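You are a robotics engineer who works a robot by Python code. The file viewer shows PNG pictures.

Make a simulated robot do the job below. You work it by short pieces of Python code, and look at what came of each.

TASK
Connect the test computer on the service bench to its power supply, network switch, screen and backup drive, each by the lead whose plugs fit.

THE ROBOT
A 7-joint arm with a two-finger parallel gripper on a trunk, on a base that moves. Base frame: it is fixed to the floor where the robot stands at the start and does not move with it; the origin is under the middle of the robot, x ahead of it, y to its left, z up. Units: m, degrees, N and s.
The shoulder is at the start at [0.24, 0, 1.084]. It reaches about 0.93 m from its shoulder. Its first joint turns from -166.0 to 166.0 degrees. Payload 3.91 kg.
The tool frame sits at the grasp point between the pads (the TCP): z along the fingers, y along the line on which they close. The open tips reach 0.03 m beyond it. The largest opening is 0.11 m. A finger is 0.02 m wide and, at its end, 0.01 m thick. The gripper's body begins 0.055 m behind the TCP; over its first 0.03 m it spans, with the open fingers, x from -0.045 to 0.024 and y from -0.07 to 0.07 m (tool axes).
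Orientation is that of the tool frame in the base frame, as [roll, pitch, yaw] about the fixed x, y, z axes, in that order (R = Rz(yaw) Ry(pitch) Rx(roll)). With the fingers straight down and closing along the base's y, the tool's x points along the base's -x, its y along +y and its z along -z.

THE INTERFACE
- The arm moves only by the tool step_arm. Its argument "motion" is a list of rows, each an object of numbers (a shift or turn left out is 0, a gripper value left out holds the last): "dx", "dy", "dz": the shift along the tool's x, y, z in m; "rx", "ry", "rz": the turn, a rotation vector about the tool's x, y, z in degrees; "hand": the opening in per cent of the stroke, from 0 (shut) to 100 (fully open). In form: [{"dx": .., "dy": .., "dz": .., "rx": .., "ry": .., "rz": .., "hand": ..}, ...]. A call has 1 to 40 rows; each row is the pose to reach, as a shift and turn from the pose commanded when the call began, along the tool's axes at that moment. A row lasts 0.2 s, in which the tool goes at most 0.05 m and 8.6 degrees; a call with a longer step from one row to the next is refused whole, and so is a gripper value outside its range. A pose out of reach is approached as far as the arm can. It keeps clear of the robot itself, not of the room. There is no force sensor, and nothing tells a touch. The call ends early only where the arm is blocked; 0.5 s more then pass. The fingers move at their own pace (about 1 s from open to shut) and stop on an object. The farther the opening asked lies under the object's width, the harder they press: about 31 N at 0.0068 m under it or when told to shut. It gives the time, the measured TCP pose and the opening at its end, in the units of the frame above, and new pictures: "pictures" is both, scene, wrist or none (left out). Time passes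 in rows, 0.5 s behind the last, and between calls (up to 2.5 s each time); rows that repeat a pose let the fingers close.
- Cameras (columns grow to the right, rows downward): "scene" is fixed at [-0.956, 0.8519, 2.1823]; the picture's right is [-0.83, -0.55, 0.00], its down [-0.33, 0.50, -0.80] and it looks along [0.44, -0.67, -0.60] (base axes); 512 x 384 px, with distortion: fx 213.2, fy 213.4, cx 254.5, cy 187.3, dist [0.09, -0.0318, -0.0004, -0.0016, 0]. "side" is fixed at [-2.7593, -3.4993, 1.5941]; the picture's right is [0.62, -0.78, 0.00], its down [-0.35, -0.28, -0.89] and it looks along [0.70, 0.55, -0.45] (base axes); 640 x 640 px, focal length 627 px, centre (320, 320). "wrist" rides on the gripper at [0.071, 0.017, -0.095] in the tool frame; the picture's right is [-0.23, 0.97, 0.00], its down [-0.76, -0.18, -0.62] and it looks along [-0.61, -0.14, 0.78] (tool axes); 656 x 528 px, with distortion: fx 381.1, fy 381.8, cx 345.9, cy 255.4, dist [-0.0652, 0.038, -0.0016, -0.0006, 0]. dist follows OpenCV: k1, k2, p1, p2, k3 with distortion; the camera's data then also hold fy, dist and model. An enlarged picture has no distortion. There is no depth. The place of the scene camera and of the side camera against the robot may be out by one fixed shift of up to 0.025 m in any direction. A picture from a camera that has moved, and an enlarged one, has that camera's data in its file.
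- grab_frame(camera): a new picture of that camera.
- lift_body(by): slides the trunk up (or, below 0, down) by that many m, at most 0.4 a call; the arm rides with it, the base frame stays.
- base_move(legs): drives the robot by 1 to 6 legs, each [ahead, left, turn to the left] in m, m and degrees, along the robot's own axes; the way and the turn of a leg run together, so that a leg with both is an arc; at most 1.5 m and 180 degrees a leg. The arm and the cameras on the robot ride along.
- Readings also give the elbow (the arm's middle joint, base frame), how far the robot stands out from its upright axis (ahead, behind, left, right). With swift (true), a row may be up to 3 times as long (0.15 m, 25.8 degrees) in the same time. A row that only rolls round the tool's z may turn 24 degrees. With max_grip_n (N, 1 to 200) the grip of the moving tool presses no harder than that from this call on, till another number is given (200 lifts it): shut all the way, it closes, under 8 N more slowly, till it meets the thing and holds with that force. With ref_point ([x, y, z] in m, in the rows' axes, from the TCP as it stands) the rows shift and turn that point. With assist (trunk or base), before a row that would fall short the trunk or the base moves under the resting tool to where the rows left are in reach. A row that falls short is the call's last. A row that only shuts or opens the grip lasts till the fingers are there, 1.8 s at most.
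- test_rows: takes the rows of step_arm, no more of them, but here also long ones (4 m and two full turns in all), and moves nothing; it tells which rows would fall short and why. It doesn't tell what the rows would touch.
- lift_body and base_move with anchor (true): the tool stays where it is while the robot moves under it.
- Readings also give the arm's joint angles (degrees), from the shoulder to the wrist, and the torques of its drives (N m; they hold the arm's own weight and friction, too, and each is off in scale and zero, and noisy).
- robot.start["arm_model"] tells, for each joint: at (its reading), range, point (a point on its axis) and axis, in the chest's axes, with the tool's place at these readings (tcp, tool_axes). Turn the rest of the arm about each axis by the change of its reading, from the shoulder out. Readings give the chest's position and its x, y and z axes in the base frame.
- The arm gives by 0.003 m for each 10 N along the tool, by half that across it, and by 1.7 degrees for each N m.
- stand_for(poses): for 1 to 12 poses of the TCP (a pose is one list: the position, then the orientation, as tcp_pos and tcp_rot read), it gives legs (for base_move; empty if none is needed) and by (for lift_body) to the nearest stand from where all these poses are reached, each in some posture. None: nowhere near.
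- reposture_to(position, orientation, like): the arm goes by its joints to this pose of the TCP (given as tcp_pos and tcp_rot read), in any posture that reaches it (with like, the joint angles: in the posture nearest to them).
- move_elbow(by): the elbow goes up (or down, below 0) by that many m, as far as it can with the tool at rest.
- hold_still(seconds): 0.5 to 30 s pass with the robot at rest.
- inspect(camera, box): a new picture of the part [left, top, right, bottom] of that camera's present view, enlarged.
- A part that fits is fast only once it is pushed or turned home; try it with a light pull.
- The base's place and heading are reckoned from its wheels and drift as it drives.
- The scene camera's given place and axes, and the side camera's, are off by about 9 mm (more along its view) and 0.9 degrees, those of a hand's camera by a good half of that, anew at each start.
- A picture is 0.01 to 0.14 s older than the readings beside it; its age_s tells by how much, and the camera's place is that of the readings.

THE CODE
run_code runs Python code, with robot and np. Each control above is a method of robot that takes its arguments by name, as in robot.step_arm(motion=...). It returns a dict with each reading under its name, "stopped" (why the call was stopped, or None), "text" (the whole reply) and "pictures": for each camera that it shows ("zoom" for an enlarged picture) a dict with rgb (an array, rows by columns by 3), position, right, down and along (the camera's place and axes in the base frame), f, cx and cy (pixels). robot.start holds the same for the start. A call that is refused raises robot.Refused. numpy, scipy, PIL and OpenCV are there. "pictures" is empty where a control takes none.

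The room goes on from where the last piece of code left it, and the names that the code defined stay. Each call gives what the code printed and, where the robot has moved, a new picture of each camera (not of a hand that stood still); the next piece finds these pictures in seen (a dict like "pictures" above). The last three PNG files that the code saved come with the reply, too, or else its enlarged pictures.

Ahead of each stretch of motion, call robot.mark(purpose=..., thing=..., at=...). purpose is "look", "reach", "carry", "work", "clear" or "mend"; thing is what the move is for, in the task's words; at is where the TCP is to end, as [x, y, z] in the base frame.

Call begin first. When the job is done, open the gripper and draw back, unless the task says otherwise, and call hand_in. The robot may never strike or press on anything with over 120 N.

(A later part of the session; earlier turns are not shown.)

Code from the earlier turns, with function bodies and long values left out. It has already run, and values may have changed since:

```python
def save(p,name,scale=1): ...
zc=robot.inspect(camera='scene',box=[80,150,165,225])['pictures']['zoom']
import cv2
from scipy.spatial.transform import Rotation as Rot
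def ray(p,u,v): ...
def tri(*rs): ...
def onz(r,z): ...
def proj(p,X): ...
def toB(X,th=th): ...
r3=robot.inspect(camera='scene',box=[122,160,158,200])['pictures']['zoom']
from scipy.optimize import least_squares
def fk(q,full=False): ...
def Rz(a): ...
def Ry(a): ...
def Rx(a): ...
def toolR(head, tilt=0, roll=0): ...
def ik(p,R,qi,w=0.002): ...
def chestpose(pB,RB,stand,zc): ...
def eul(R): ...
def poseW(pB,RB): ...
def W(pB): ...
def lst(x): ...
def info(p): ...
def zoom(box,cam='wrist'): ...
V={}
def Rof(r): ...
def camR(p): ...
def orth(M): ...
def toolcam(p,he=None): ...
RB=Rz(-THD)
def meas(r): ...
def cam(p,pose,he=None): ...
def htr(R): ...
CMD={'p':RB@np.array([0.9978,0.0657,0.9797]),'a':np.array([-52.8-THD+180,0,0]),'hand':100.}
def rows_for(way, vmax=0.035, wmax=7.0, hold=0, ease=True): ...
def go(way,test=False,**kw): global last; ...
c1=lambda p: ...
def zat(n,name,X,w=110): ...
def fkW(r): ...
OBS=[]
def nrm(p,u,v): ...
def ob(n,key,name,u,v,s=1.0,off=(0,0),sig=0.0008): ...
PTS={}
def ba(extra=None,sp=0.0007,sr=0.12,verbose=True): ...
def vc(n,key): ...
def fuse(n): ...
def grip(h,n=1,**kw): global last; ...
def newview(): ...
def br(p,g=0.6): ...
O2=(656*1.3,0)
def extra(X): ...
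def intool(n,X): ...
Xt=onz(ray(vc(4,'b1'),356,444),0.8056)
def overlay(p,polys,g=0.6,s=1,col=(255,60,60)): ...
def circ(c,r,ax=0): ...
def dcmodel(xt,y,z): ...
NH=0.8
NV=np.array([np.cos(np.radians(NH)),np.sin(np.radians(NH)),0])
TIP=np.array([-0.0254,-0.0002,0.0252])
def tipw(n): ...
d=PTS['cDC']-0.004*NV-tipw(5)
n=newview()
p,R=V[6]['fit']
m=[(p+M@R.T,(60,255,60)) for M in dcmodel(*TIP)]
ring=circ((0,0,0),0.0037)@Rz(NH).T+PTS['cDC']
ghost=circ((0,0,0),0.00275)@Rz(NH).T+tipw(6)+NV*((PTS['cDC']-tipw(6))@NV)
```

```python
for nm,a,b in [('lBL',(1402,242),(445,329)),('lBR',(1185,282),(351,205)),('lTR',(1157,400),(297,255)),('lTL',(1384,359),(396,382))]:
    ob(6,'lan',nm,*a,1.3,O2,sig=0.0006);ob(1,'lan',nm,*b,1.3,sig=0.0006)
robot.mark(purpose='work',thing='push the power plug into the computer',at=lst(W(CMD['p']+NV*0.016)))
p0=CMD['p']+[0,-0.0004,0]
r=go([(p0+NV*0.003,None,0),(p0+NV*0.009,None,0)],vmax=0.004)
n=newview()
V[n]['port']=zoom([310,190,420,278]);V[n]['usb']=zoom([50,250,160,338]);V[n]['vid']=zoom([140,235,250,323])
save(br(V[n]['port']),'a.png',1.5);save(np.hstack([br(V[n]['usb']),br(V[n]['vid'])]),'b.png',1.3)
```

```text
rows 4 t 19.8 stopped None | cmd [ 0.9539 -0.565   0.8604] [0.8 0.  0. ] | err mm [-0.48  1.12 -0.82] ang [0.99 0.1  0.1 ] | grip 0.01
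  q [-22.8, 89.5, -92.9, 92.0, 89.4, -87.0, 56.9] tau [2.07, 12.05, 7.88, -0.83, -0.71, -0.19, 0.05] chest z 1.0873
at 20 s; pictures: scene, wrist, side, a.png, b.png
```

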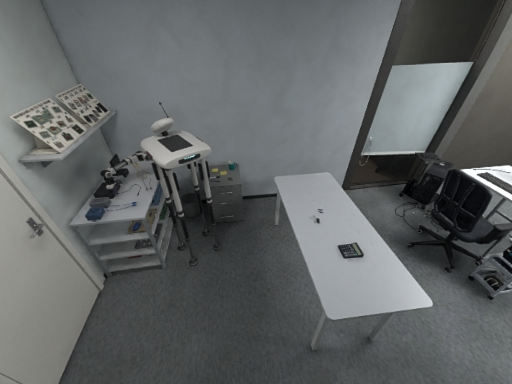

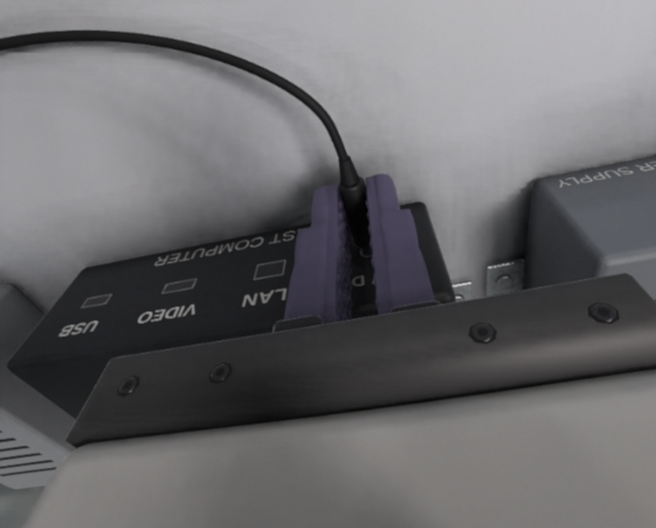

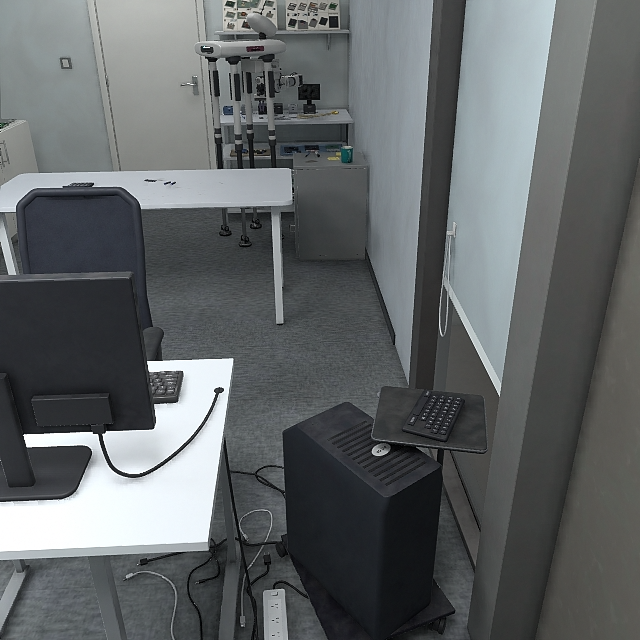

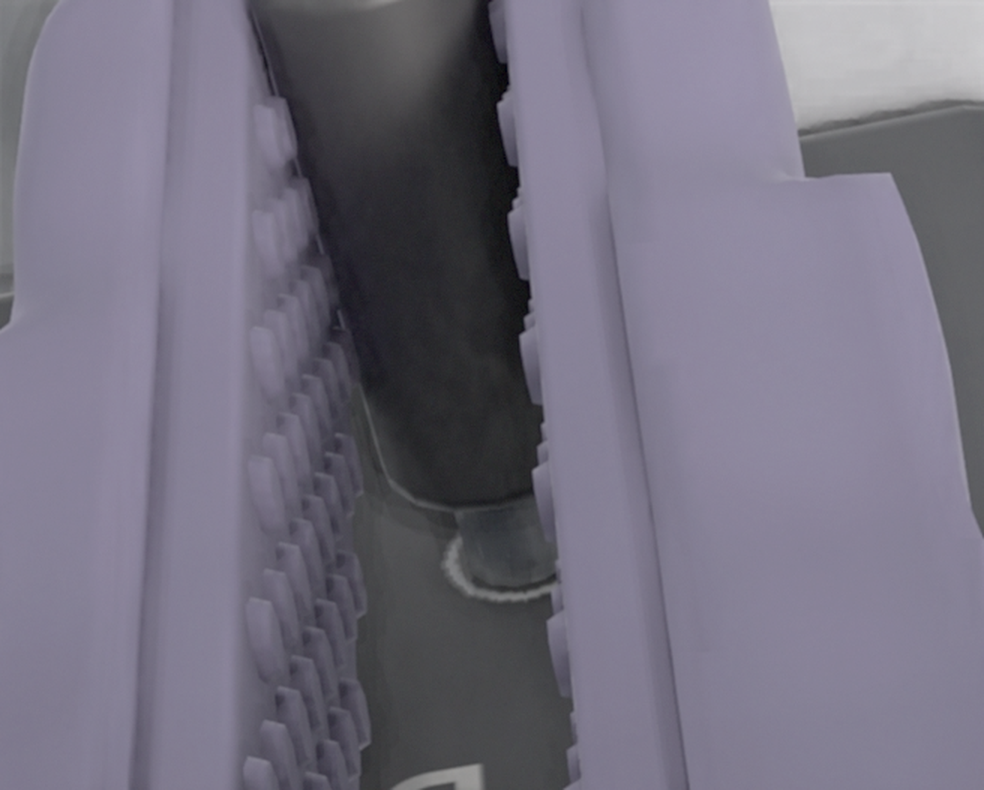

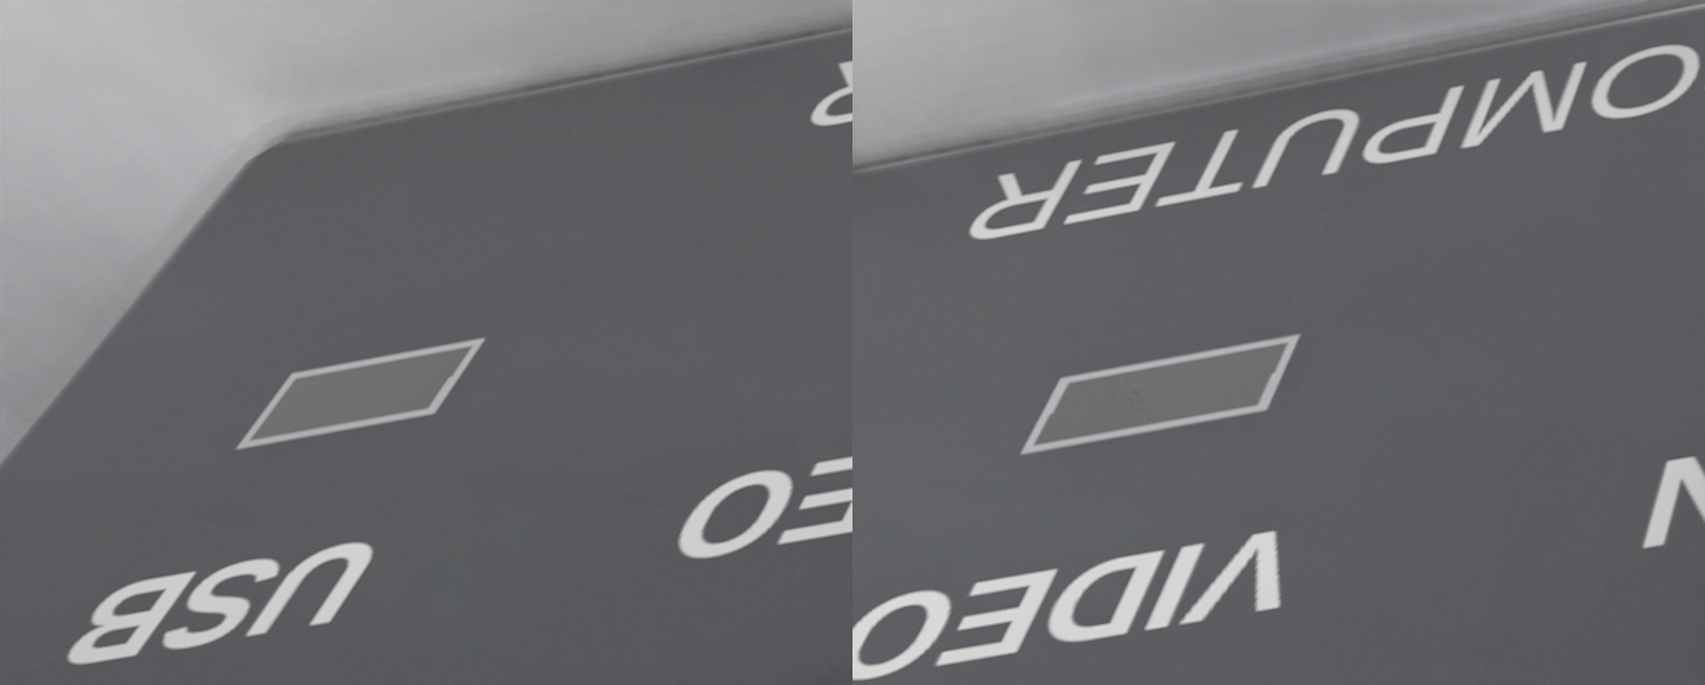

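```python
for nm,a in [('uBL',(485,338)),('uBR',(292,374)),('uTR',(236,450)),('uTL',(435,413))]: ob(7,'usb',nm,*a,1.3,sig=0.0006)
for nm,a in [('vBL',(1301,334)),('vBR',(1060,378)),('vTR',(1020,455)),('vTL',(1268,410))]: ob(7,'vid',nm,*a,1.3,O2,sig=0.0006)
ba(extra=extra,verbose=['cDC','lBL','lBR','lTL','lTR'])
print('resid',(PTS['cDC']-tipw(7))*1e3,'fit-cmd',(V[7]['fit'][0]-V[7]['cmd'][0])*1e3,(V[6]['fit'][0]-V[6]['cmd'][0])*1e3)
def force(r,r0):
    # change of the force that the tool exerts, bench axes (rough)
    p,R,ps,ax=fk(np.array(r['joint angles']),True);C=RB@np.array(r['chest axes']).T
    pt=p+R@np.array([-0.015,0,0.025])
    J=np.array([C@np.cross(ax[i],pt-ps[i]) for i in range(7)])
    dt=np.array(r['joint torques'])-np.array(r0['joint torques']);w=1/np.array([.5,.6,.6,.5,.12,.12,.1])
    return np.round(np.linalg.lstsq(J*w[:,None],dt*w,rcond=None)[0],1)
print(force(V[7]['r'],V[6]['r']))
```

```text
he [ 0.0793  0.0132 -0.1071] [0.077  0.1361 0.3867 0.2931 0.3797] sd [0.8008 0.6069 0.9136 0.1845 0.2175 0.2174] cost 10.994296556184338 nobs 76
 view 1 [ 0.04  0.42 -0.23 -0.01  0.02  0.01]
 view 2 [-0.14 -0.69  0.45  0.02 -0.03 -0.01]
 view 3 [ 0.46  0.19  0.15  0.    0.02 -0.05]
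 view 4 [-0.31 -0.22 -0.53 -0.02  0.01  0.  ]
 view 5 [-0.12  0.58 -0.06  0.01 -0.    0.04]
 view 6 [ 0.32 -0.05 -0.14  0.05  0.    0.01]
 view 7 [-0.25 -0.23  0.36 -0.05  0.   -0.02]
  cDC [ 0.9749 -0.563   0.8351] [1.   0.54 1.23] 0.1
  lBL [ 0.9759 -0.6014  0.8291] [0.85 0.56 1.25] 0.1
  lBR [ 0.9759 -0.6157  0.8292] [0.79 0.6  1.22] 0.3
  lTL [ 0.9758 -0.6014  0.8397] [0.84 0.57 1.2 ] 0.1
  lTR [ 0.976  -0.6157  0.8397] [0.78 0.61 1.18] 0.1
resid [-3.1166  0.3337  0.8232] fit-cmd [-1.3329  1.4668 -1.0093] [-0.5941  2.0019 -0.3462]
[ 2.6 -2.5  1.7]
at 20 s; pictures: none, as the robot has not moved
```

```python
r=go([(CMD['p']+NV*0.009+[0,0,0.0002],None,0)],vmax=0.004,hold=1)
n=newview();print(force(r,V[6]['r']))
V[n]['port']=zoom([310,190,420,278])
FACE={'u0':0.9759,'v0':-0.6085}
def rect(p,X,half=(0.016,0.012),res=0.00005,nh=None):
    nh=NH if nh is None else nh
    a=np.arange(-half[0],half[0]+1e-9,res);b=np.arange(-half[1],half[1]+1e-9,res)
    ev=Rz(nh)@[0,-1,0];ez=np.array([0,0,-1.])
    G=np.array(X)+a[None,:,None]*ev+b[:,None,None]*ez
    c=(G-p['position'])@camR(p)
    mx=(c[...,0]/c[...,2]*p['f']+p['cx']).astype(np.float32);my=(c[...,1]/c[...,2]*p['f']+p['cy']).astype(np.float32)
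    return cv2.remap(p['rgb'],mx-0.5,my-0.5,cv2.INTER_LINEAR,borderMode=cv2.BORDER_REPLICATE),G
SZ={'usb':(0.0145,0.0069),'vid':(0.0165,0.0068),'lan':(0.0143,0.0105),'dc':(0.0077,0.0077)}
def findport(n,key,X,kind,search=0.004):
    p=vc(n,key);w,h=SZ[kind];res=0.00005;m=0.001
    im,G=rect(p,X,(w/2+m+search,h/2+m+search),res)
    g=im.astype(np.float32).mean(2);g=cv2.GaussianBlur(g,(0,0),2)-cv2.GaussianBlur(g,(0,0),14)
    a=np.arange(-round((w/2+m)/res),round((w/2+m)/res)+1)*res;b=np.arange(-round((h/2+m)/res),round((h/2+m)/res)+1)*res
    A,B=np.meshgrid(a,b)
    D=np.hypot(A,B)-w/2 if kind=='dc' else np.maximum(np.abs(A)-w/2,np.abs(B)-h/2)
    T=((D<0)&(D>-0.0007)).astype(np.float32);T=cv2.GaussianBlur(T,(0,0),2)-cv2.GaussianBlur(T,(0,0),14)
    S_=cv2.matchTemplate(g,T,cv2.TM_CCOEFF_NORMED);i,j=np.unravel_index(S_.argmax(),S_.shape)
    Xc=G[i+T.shape[0]//2,j+T.shape[1]//2]
    return proj(p,Xc)[0],Xc,float(S_.max()),im
def ctr(k): return (PTS[k+'BL']+PTS[k+'BR']+PTS[k+'TL']+PTS[k+'TR'])/4
for nn,key,k,kind in [(6,'usb','u','usb'),(6,'vid','v','vid'),(6,'lan','l','lan'),(1,'usb','u','usb'),(1,'vid','v','vid'),(1,'lan','l','lan')]:
    uv,Xc,sc,im=findport(nn,key,ctr(k),kind);print(nn,key,(Xc-ctr(k))*1e3,sc)
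for nn,key in [(1,'dc'),(2,'dc'),(5,'port'),(6,'port')]:
    uv,Xc,sc,im=findport(nn,key,PTS['cDC'],'dc');print(nn,key,(Xc-PTS['cDC'])*1e3,sc,uv)
save(br(V[n]['port']),'a.png',1.5)
```

```text
rows 5 t 20.9 stopped None | cmd [ 0.9629 -0.5649  0.8606] [0.8 0.  0. ] | err mm [-2.36  0.63 -0.02] ang [ 0.89 -0.3   0.  ] | grip 0.01
  q [-23.8, 89.4, -92.7, 89.8, 89.6, -87.4, 55.8] tau [1.41, 13.25, 8.61, -1.85, -1.78, 0.83, 0.06] chest z 1.0874
[ 8.7 -1.1  1.3]
6 usb [0. 0. 0.] 0.9241064190864563
6 vid [-0.0007  0.05    0.05  ] 0.8996182680130005
6 lan [0.   0.   0.05] 0.9526077508926392
1 usb [0. 0. 0.] 0.9299091696739197
1 vid [-0.0007  0.05    0.    ] 0.9008337259292603
1 lan [ 0.    0.   -0.05] 0.9593289494514465
1 dc [-0.0007  0.05    0.    ] 0.9359527230262756 [327.908  215.2314]
2 dc [-0.0007  0.05   -0.05  ] 0.9454189538955688 [126.2823 273.636 ]
5 port [-0.0007  0.05    0.    ] 0.6894105672836304 [313.6106 272.6967]
6 port [-0.0042  0.3     0.05  ] 0.6940397024154663 [360.6487 351.9721]
at 21 s; pictures: scene, wrist, side, a.png
```

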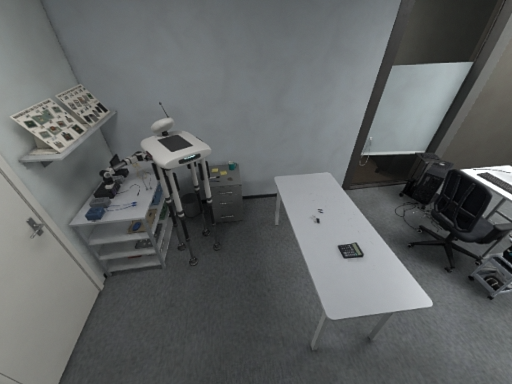

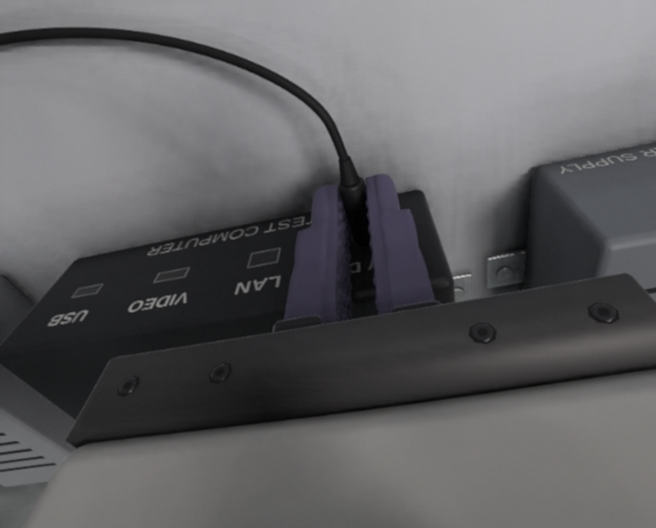

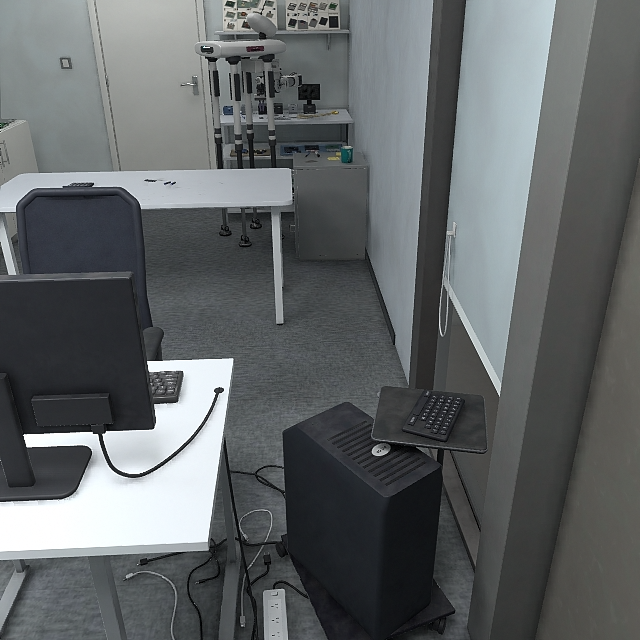

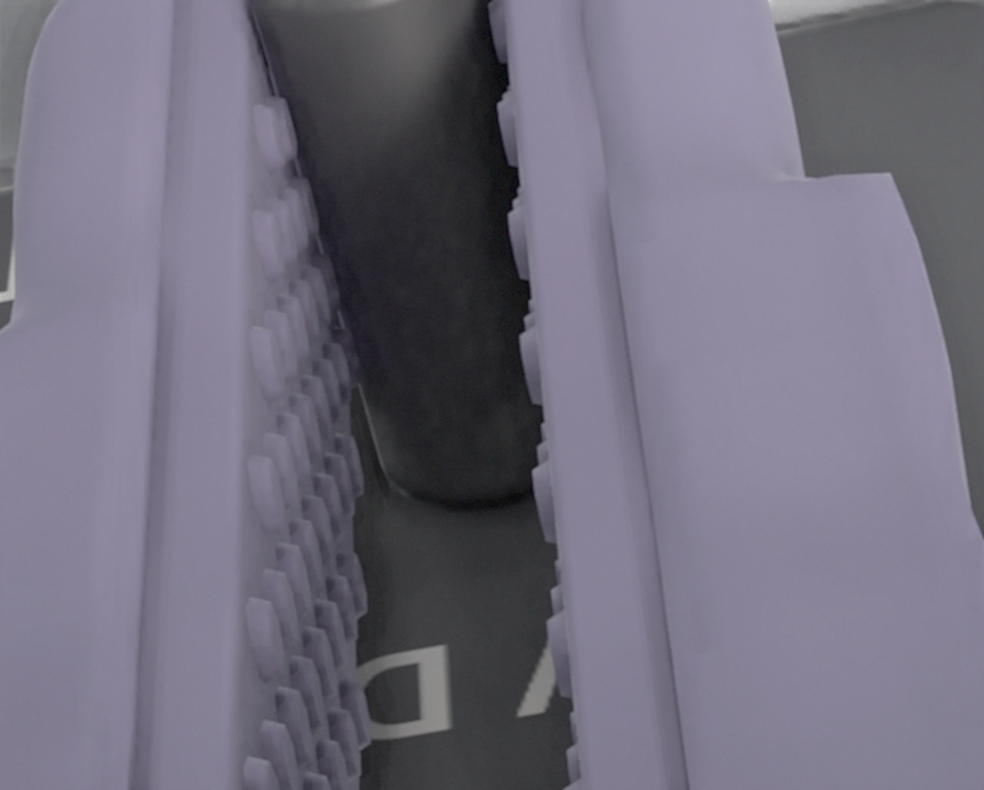

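```python
KIND={'cUSB':'usb','cVID':'vid','cLAN':'lan','cDC':'dc','ps':'dc','sw':'lan','bk':'usb','scr':'vid'}
PTS['cUSB']=ctr('u');PTS['cVID']=ctr('v');PTS['cLAN']=ctr('l')
def obport(n,name,key=None,minsc=0.55,search=0.004,sig=0.0004):
    X=PTS[name]
    if key is None:
        uv=proj(vc(n,'full'),X)[0]
        if not(0<uv[0]<656 and 0<uv[1]<528): print('  out',name);return
        key='P'+name;zat(n,key,X)
    uv,Xc,sc,im=findport(n,key,X,KIND[name],search)
    print('  ',n,name,'score',round(sc,2),'off mm',np.round((Xc-X)*1e3,2))
    if sc>minsc:
        OBS[:]=[o for o in OBS if not(o[0]==n and o[1]==name)];ob(n,key,name,*uv,sig=sig)
    return im
for nn in (1,5,6,7):
    for key,name in (('usb','cUSB'),('vid','cVID'),('lan','cLAN')):
        if key in V[nn]: obport(nn,name,key)
obport(6,'cDC','port',sig=0.0007)
for name in ('cUSB','cVID','cLAN'): obport(8,name)
ba(extra=extra,verbose=['cDC','cLAN','cVID','cUSB','ps'])
print('resid',(PTS['cDC']-tipw(8))*1e3,'fit-cmd',(V[8]['fit'][0]-V[8]['cmd'][0])*1e3)
```

```text
1 cUSB score 0.93 off mm [0. 0. 0.]
   1 cVID score 0.9 off mm [-0.    0.05  0.  ]
   1 cLAN score 0.96 off mm [ 0.    0.   -0.05]
   5 cUSB score 0.92 off mm [0. 0. 0.]
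   5 cVID score 0.9 off mm [0.   0.   0.05]
   6 cUSB score 0.92 off mm [0. 0. 0.]
   6 cVID score 0.9 off mm [-0.    0.05  0.05]
   6 cLAN score 0.95 off mm [0.   0.   0.05]
   7 cUSB score 0.9 off mm [ 0.    0.   -0.05]
   7 cVID score 0.88 off mm [0. 0. 0.]
   6 cDC score 0.69 off mm [-0.    0.3   0.05]
   8 cUSB score 0.91 off mm [ 0.   -0.05  1.05]
   8 cVID score 0.89 off mm [ 0.   -0.05  1.2 ]
   8 cLAN score 0.97 off mm [ 0.   -0.25  1.35]
he [ 0.0795  0.0133 -0.1072] [0.0257 0.1122 0.3902 0.2761 0.4212] sd [0.7615 0.5905 0.8911 0.175  0.2129 0.2125] cost 12.535339451600931 nobs 90
 view 1 [ 0.01  0.33 -0.17 -0.02  0.01  0.01]
 view 2 [-0.1  -0.68  0.44  0.02 -0.03 -0.  ]
 view 3 [ 0.51  0.23  0.15  0.    0.02 -0.04]
 view 4 [-0.26 -0.18 -0.54 -0.02  0.01  0.01]
 view 5 [-0.17  0.58  0.19  0.02 -0.01  0.04]
 view 6 [ 0.53 -0.26 -0.09  0.05  0.   -0.03]
 view 7 [-0.18 -0.31  0.56 -0.05 -0.   -0.04]
 view 8 [-0.34  0.29 -0.55 -0.    0.01  0.05]
  cDC [ 0.9752 -0.5629  0.835 ] [0.92 0.46 1.21] 0.4
  cLAN [ 0.9759 -0.6087  0.8348] [0.71 0.53 1.15] 0.3
  cUSB [ 0.9767 -0.7006  0.8346] [0.66 0.77 1.16] 0.2
  cVID [ 0.9763 -0.6546  0.8348] [0.62 0.65 1.13] 0.2
  ps [ 0.9738 -0.4379  0.8354] [2.25 2.1  2.27] 0.2
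resid [-9.88    0.0909  0.5052] fit-cmd [-3.079   1.6328 -0.7801]
at 21 s; pictures: 077_zoom.png, 078_zoom.png, 079_zoom.png
```

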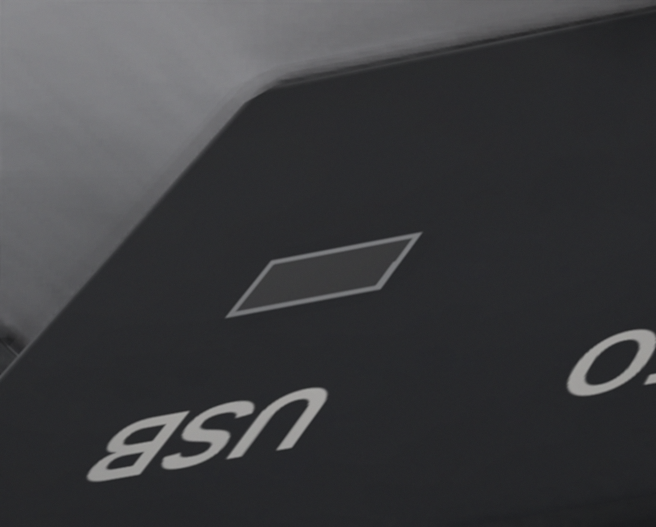

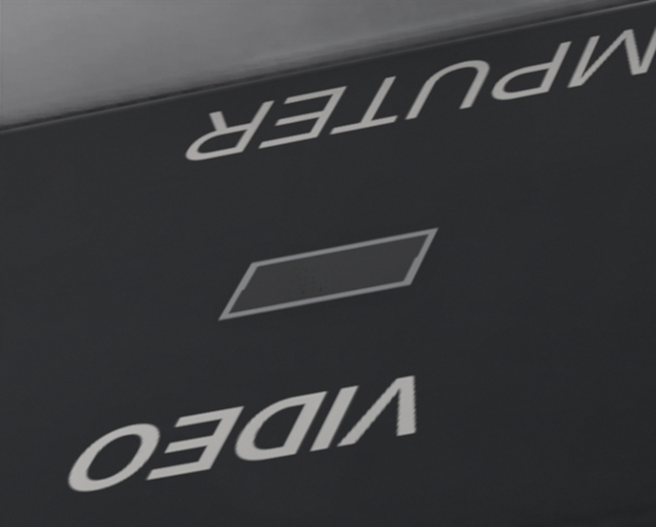

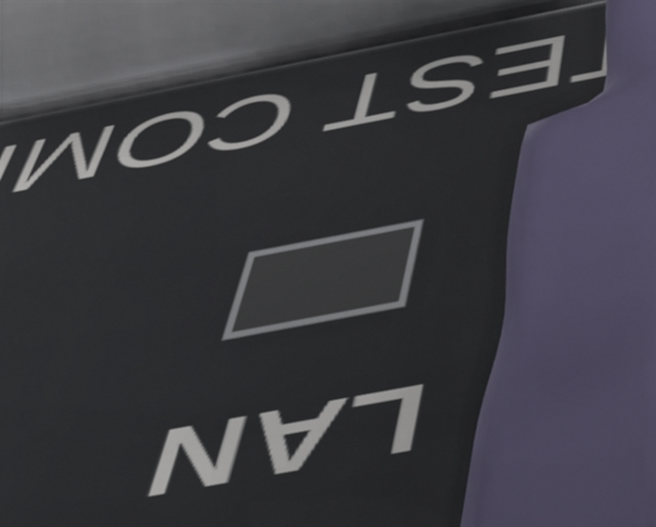

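```python
def depth(n,port,names):
    for name in names: obport(n,name)
    ba(extra=extra,verbose=False)
    d=PTS[port]-tipw(n);print('view',n,'depth mm',round(-d@NV*1e3,2),'resid',np.round(d*1e3,2),'fit-cmd',np.round((V[n]['fit'][0]-V[n]['cmd'][0])*1e3,2))
r=go([(CMD['p']+NV*0.002,None,0)],vmax=0.004,hold=0)
n=newview();print(force(r,V[6]['r']));depth(n,'cDC',('cUSB','cVID','cLAN'))
r=go([(CMD['p']-NV*0.0053,None,0)],vmax=0.004,hold=0)
n=newview();print(force(r,V[6]['r']));depth(n,'cDC',('cUSB','cVID','cLAN'))
V[n]['port']=zoom([310,190,420,278]);save(br(V[n]['port']),'a.png',1.0)
```

```text
rows 2 t 21.8 stopped None | cmd [ 0.9649 -0.5649  0.8606] [0.8 0.  0. ] | err mm [-4.16  0.69  0.08] ang [ 0.89 -0.7  -0.1 ] | grip 0.01
  q [-24.1, 90.1, -93.3, 89.3, 90.7, -87.2, 55.5] tau [1.79, 13.56, 8.89, -3.4, -3.02, 1.5, -0.04] chest z 1.0876
[14.8 -1.2 -0.5]
   9 cUSB score 0.84 off mm [ 0.01 -0.95 -0.15]
   9 cVID score 0.83 off mm [ 0.01 -0.6  -0.05]
   9 cLAN score 0.95 off mm [ 0.01 -0.4  -0.05]
view 9 depth mm 9.83 resid [-9.83 -0.03  0.46] fit-cmd [-5.    1.72 -0.47]
rows 3 t 22.4 stopped None | cmd [ 0.9596 -0.5649  0.8606] [0.8 0.  0. ] | err mm [ 0.86  0.74 -0.02] ang [ 0.89 -0.    0.  ] | grip 0.01
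  q [-23.6, 90.2, -93.2, 90.2, 90.2, -86.8, 56.0] tau [2.16, 12.58, 7.97, -0.43, -0.76, 0.07, 0.14] chest z 1.0861
[ 3.3 -2.   2.1]
   10 cUSB score 0.95 off mm [-0.02  1.2   1.35]
   10 cVID score 0.93 off mm [-0.01  0.8   1.4 ]
   10 cLAN score 0.96 off mm [-0.01  0.4   1.45]
view 10 depth mm 9.8 resid [-9.8  -0.03  0.35] fit-cmd [ 0.19  1.76 -0.64]
at 22 s; pictures: scene, wrist, side, a.png
```

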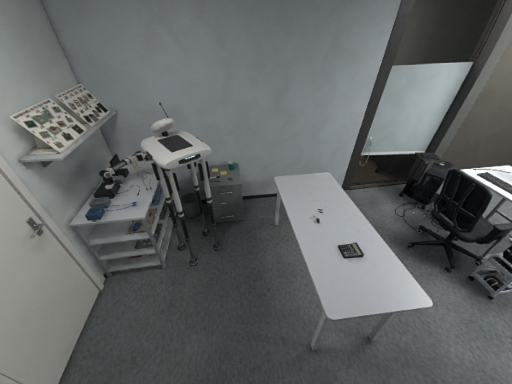

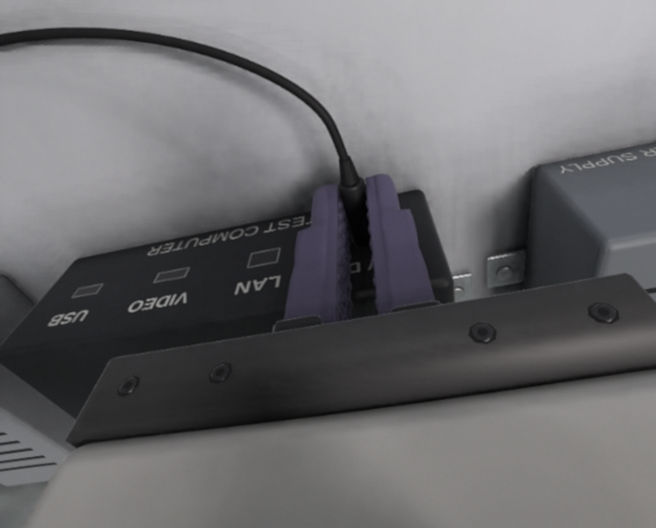

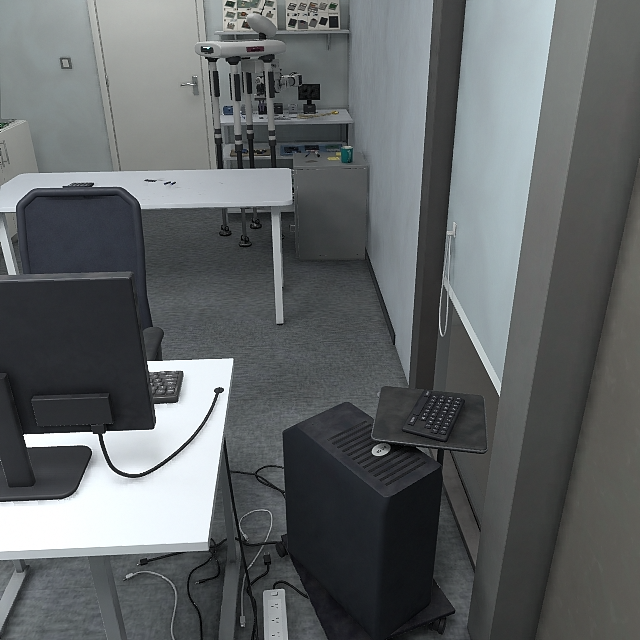

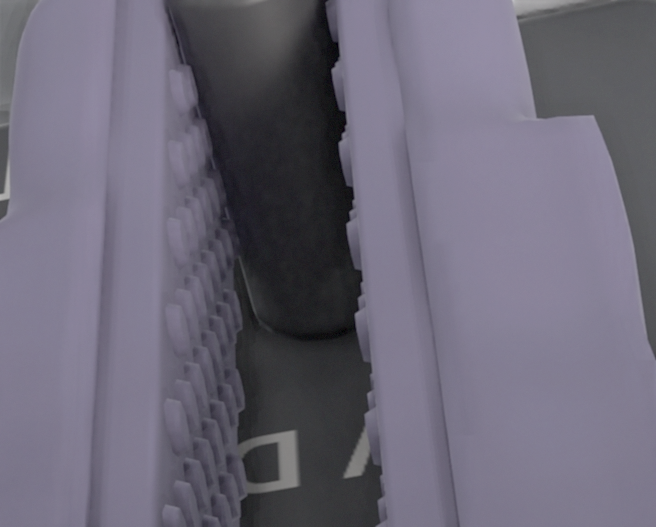

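```python
r=go([(CMD['p']-NV*0.0018,None,0)],vmax=0.004,hold=0)
n=newview();print(force(r,V[6]['r']));depth(n,'cDC',('cUSB','cVID','cLAN'))
sc=robot.inspect(camera='scene',box=[105,165,160,215])['pictures']['zoom'];save(sc,'a.png',2)
```

```text
rows 2 t 22.9 stopped None | cmd [ 0.9578 -0.565   0.8606] [0.8 0.  0. ] | err mm [ 2.52  0.76 -0.22] ang [0.89 0.3  0.1 ] | grip 0.01
  q [-23.4, 90.1, -93.2, 90.7, 89.9, -86.5, 56.2] tau [2.09, 13.21, 7.95, 1.5, 0.36, -0.74, 0.17] chest z 1.086
[-3.  -2.5  5.6]
   11 cUSB score 0.9 off mm [-0.01  0.5   0.45]
   11 cVID score 0.88 off mm [-0.01  0.5   0.55]
   11 cLAN score 0.97 off mm [-0.    0.35  0.6 ]
view 11 depth mm 9.82 resid [-9.82  0.07  0.36] fit-cmd [ 1.96  1.62 -0.79]
at 23 s; pictures: scene, wrist, side, a.png
```

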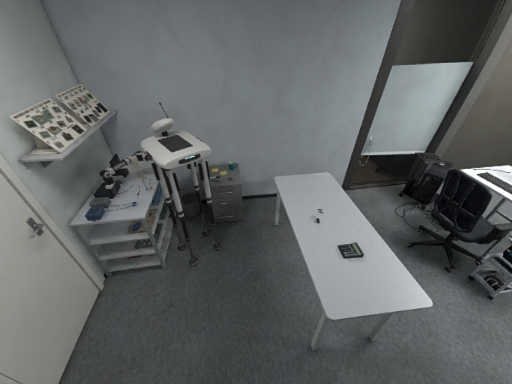

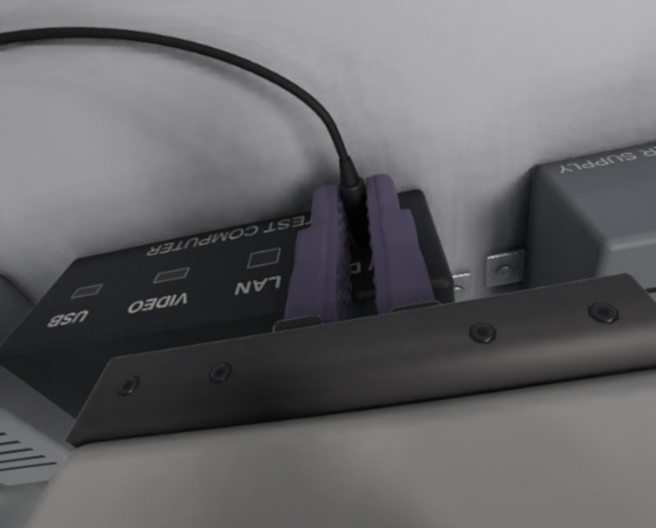

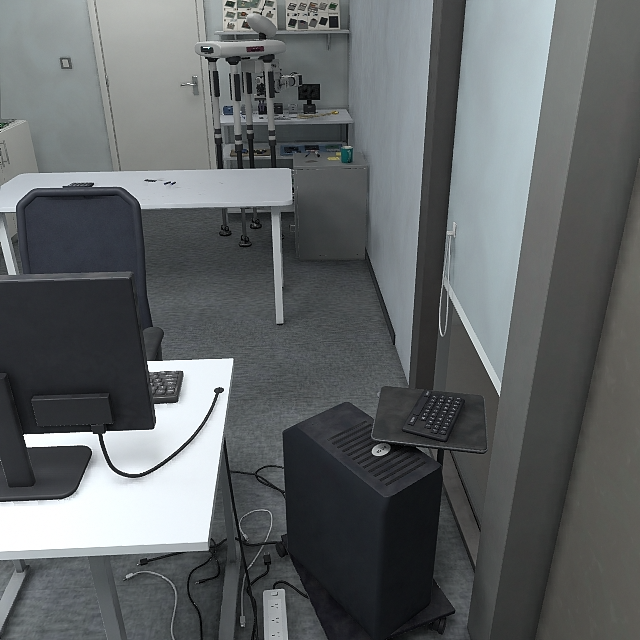

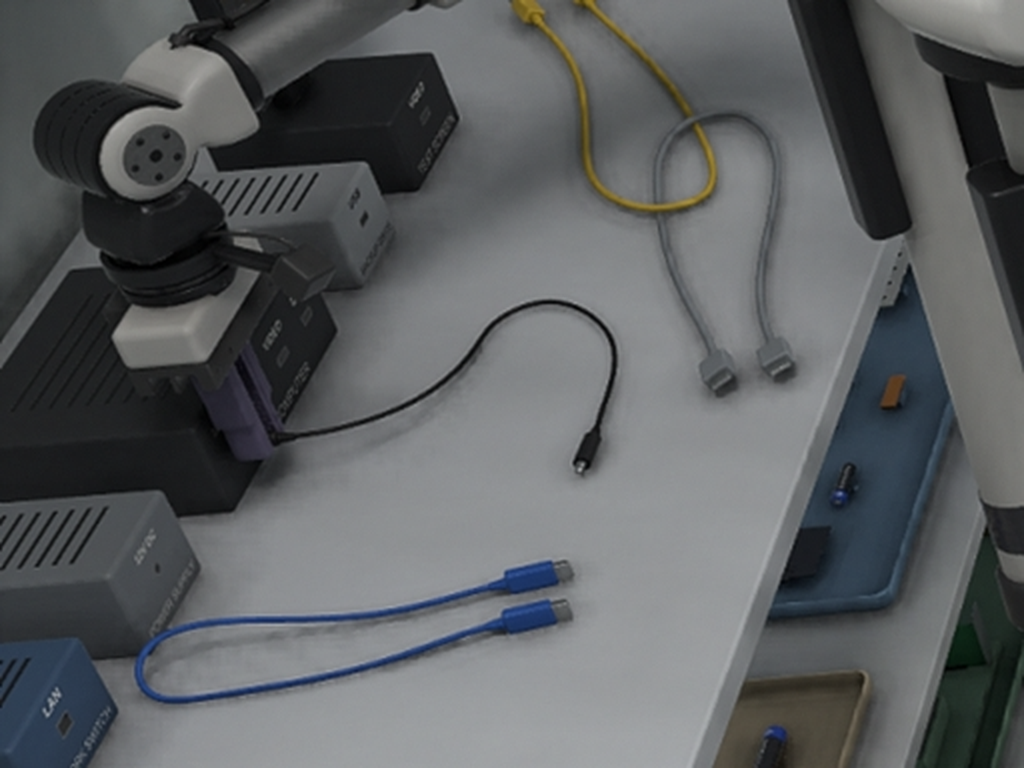

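```python
def bcam(p):
    q=dict(p)
    for k in ('position','right','down','along'): q[k]=RB@np.array(p[k])
    return q
SCO=[(zc,'cDC',(417/2,447/2)),(zc,'cLAN',(435/2,418/2)),(zc,'cVID',(451/2,390/2)),(zc,'cUSB',(467/2,363/2)),(zc,'ps',(367/2,531/2)),
(r3,'cDC',(27/2,648/2)),(r3,'cLAN',(58/2,594/2)),(r3,'cVID',(90/2,541/2)),(r3,'cUSB',(120/2,491/2)),(r3,'b1tip',(381/2,693/2)),(r3,'b2tip',(461/2,685/2))]
SX=np.zeros(6)
def scam(p,x=None):
    x=SX if x is None else x
    q=bcam(p);Rr=Rot.from_rotvec(x[3:],degrees=True).as_matrix();q['position']=q['position']+x[:3]
    for k in ('right','down','along'): q[k]=Rr@q[k]
    return q
def fitscene():
    global SX
    def f(x): return np.r_[np.concatenate([(proj(scam(p,x),PTS[k])[0]-uv)/p['f']/0.0006 for p,k,uv in SCO]),x[:3]/0.025,x[3:]/1.2]
    s=least_squares(f,SX);SX=s.x;print(SX,np.round(s.fun[:-6],1))
fitscene()
def sp(p,u,v,z=0.805,s=2): return onz(ray(scam(p),u/s,v/s),z)
print('b2 now',sp(sc,580,472),sp(sc,598,428))
for nm,uv in {'yel1tip':(376,86),'yel1rear':(412,122),'yel2tip':(444,66),'yel2rear':(477,100),'gAtip':(643,578),'gArear':(628,535),'gBtip':(712,560),'gBrear':(703,520),'x1':(560,355),'x2':(602,245)}.items(): print(nm,sp(r3,*uv,0.806))
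for nm,uv in {'sw':(305,636),'bk':(505,299),'scr':(546,230)}.items(): PTS[nm]=sp(zc,*uv,0.8348);print(nm,PTS[nm])
```

```text
[ 0.0011  0.0075 -0.0129 -0.2092  0.0512  0.1068] [ 0.5  0.1 -0.3  0.2  0.2  0.2  0.3  0.1  0.4  0.3 -0.3 -0.3  0.  -0.3 -0.3 -0.1 -0.1 -0.5 -0.6  0.6  0.2 -0.3]
b2 now [ 0.7655 -0.5406  0.805 ] [ 0.7672 -0.5872  0.805 ]
yel1tip [ 0.9947 -1.1772  0.806 ]
yel1rear [ 0.959  -1.1285  0.806 ]
yel2tip [ 0.9594 -1.1975  0.806 ]
yel2rear [ 0.9264 -1.1509  0.806 ]
gAtip [ 0.6957 -0.6226  0.806 ]
gArear [ 0.7136 -0.6636  0.806 ]
gBtip [ 0.663  -0.6343  0.806 ]
gBrear [ 0.6766 -0.6724  0.806 ]
x1 [ 0.7972 -0.8483  0.806 ]
x2 [ 0.804  -0.9661  0.806 ]
sw [ 0.974  -0.2976  0.8348]
bk [ 0.9785 -0.816   0.8348]
scr [ 0.9795 -0.9505  0.8348]
at 23 s; pictures: none, as the robot has not moved
```

```python
robot.mark(purpose='clear',thing='power plug in the computer',at=lst(W(CMD['p']+[-0.005,0,0.03])))
r=go([(CMD['p']+NV*0.002,None,26)],hold=1)
robot.mark(purpose='reach',thing='power lead, plug for the power supply',at=lst(W((0.767,-0.567,0.8293))))
r=go([(CMD['p']+[-0.006,0,0.022],(1,0,0),26),((0.87,-0.566,0.89),(45,0,0),26),((0.775,-0.567,0.865),(90,0,0),26),((0.7668,-0.567,0.845),(93.5,0,0),26),((0.7668,-0.567,0.8295),(93.5,0,0),26)],hold=1)
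n=newview()
a=zat(n,'b2',(0.766,-0.558,0.804),150);print(n,info(a))
save(br(a),'a.png',1.5)
```

```text
rows 3 t 24.0 stopped None | cmd [ 0.9598 -0.5649  0.8606] [0.8 0.  0. ] | err mm [ 1.68  0.38 -0.02] ang [0.89 0.3  0.2 ] | grip 0.0289
  q [-23.4, 90.2, -93.0, 90.4, 89.9, -86.6, 56.0] tau [-0.44, 11.49, 7.04, 0.59, 0.3, -0.06, 0.05] chest z 1.0861
rows 19 t 28.0 stopped None | cmd [ 0.7668 -0.567   0.8295] [93.5  0.   0. ] | err mm [ 0.13 -1.14  1.  ] ang [93.69 -0.2  -0.6 ] | grip 0.0287
  q [-9.7, 88.2, -98.0, 129.3, 83.0, -85.0, -11.1] tau [-1.03, 7.11, 5.61, 1.22, 0.03, 0.25, 0.05] chest z 1.0872
12 {'position': array([0.9867, 0.0149, 0.9248]), 'right': array([-0.8515, -0.5243, -0.0078]), 'down': array([-0.4146,  0.6641,  0.6222]), 'along': array([-0.321 ,  0.533 , -0.7829]), 'f': 1654.8, 'cx': 252.7, 'cy': 402.7, 'age_s': 0.082, 'rgb': (527, 656, 3)}
at 28 s; pictures: scene, wrist, side, a.png
```

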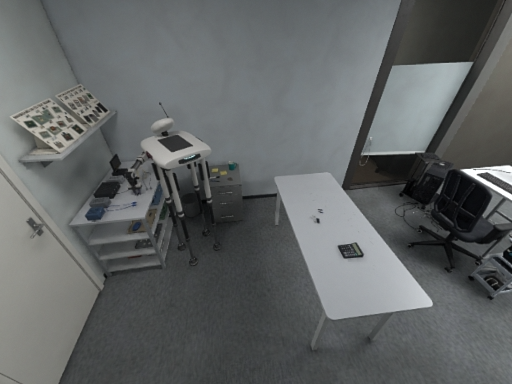

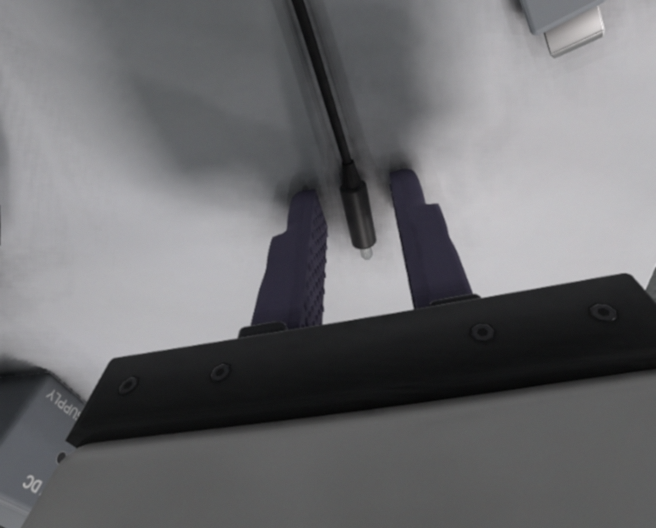

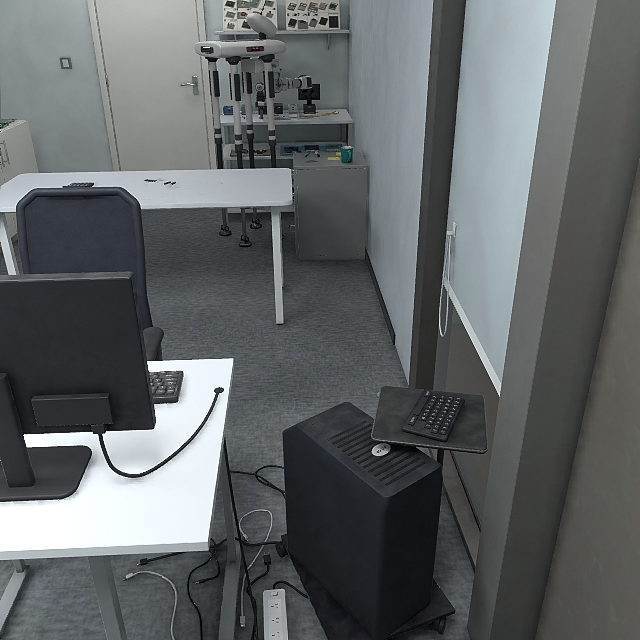

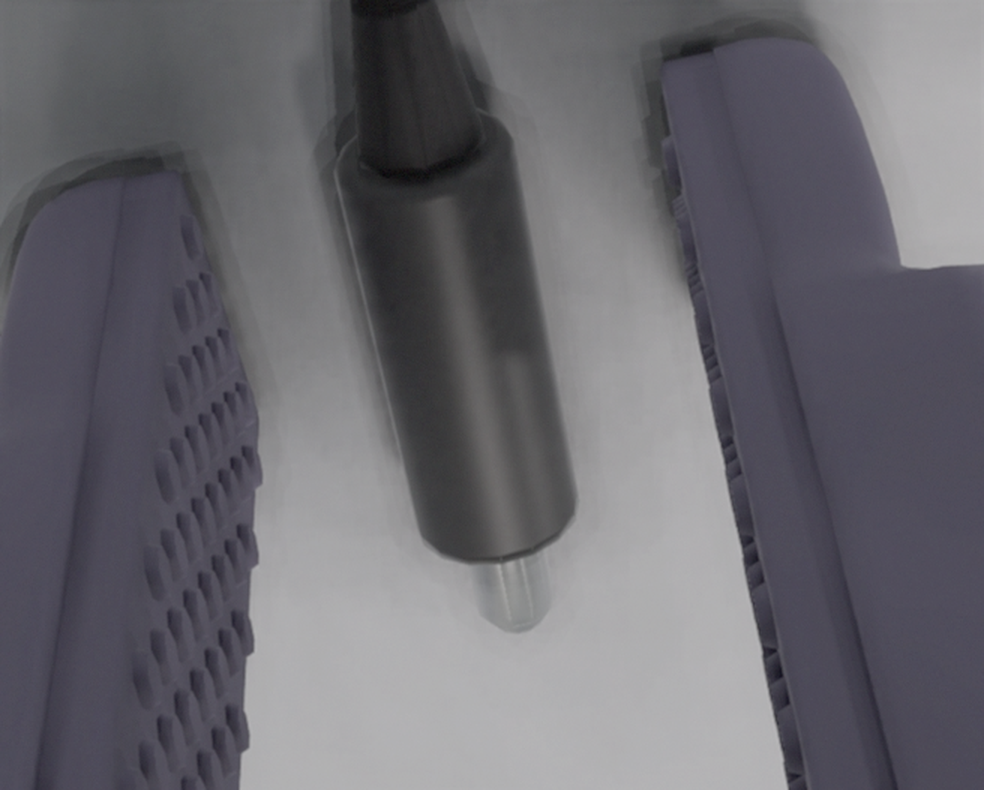

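```python
V[12]['grey']=zoom([510,0,620,88]);V[12]['b2r']=zoom([295,120,405,208])
ob(12,'b2','b2tip',520,633,1.5,sig=0.001)
obport(12,'ps',minsc=0.5,search=0.006)
r=grip(0)
n=newview();V[n]['b']=zoom([294,164,424,268]);V[n]['grey']=zoom([510,0,620,88])
save(np.hstack([br(V[12]['grey']),br(V[12]['b2r'])]),'a.png');save(np.hstack([br(V[13]['grey']),br(V[13]['b'])]),'b.png')
```

```text
12 ps score 0.7 off mm [ 0.01 -0.5   0.6 ]
t 28.8 grip 0.0096 None err [-1.12 -0.45  0.4 ] [93.79 -0.2  -0.1 ] tau [0.77, 8.11, 5.82, 0.29, -0.65, 0.07, 0.04]
at 29 s; pictures: scene, wrist, side, a.png, b.png
```

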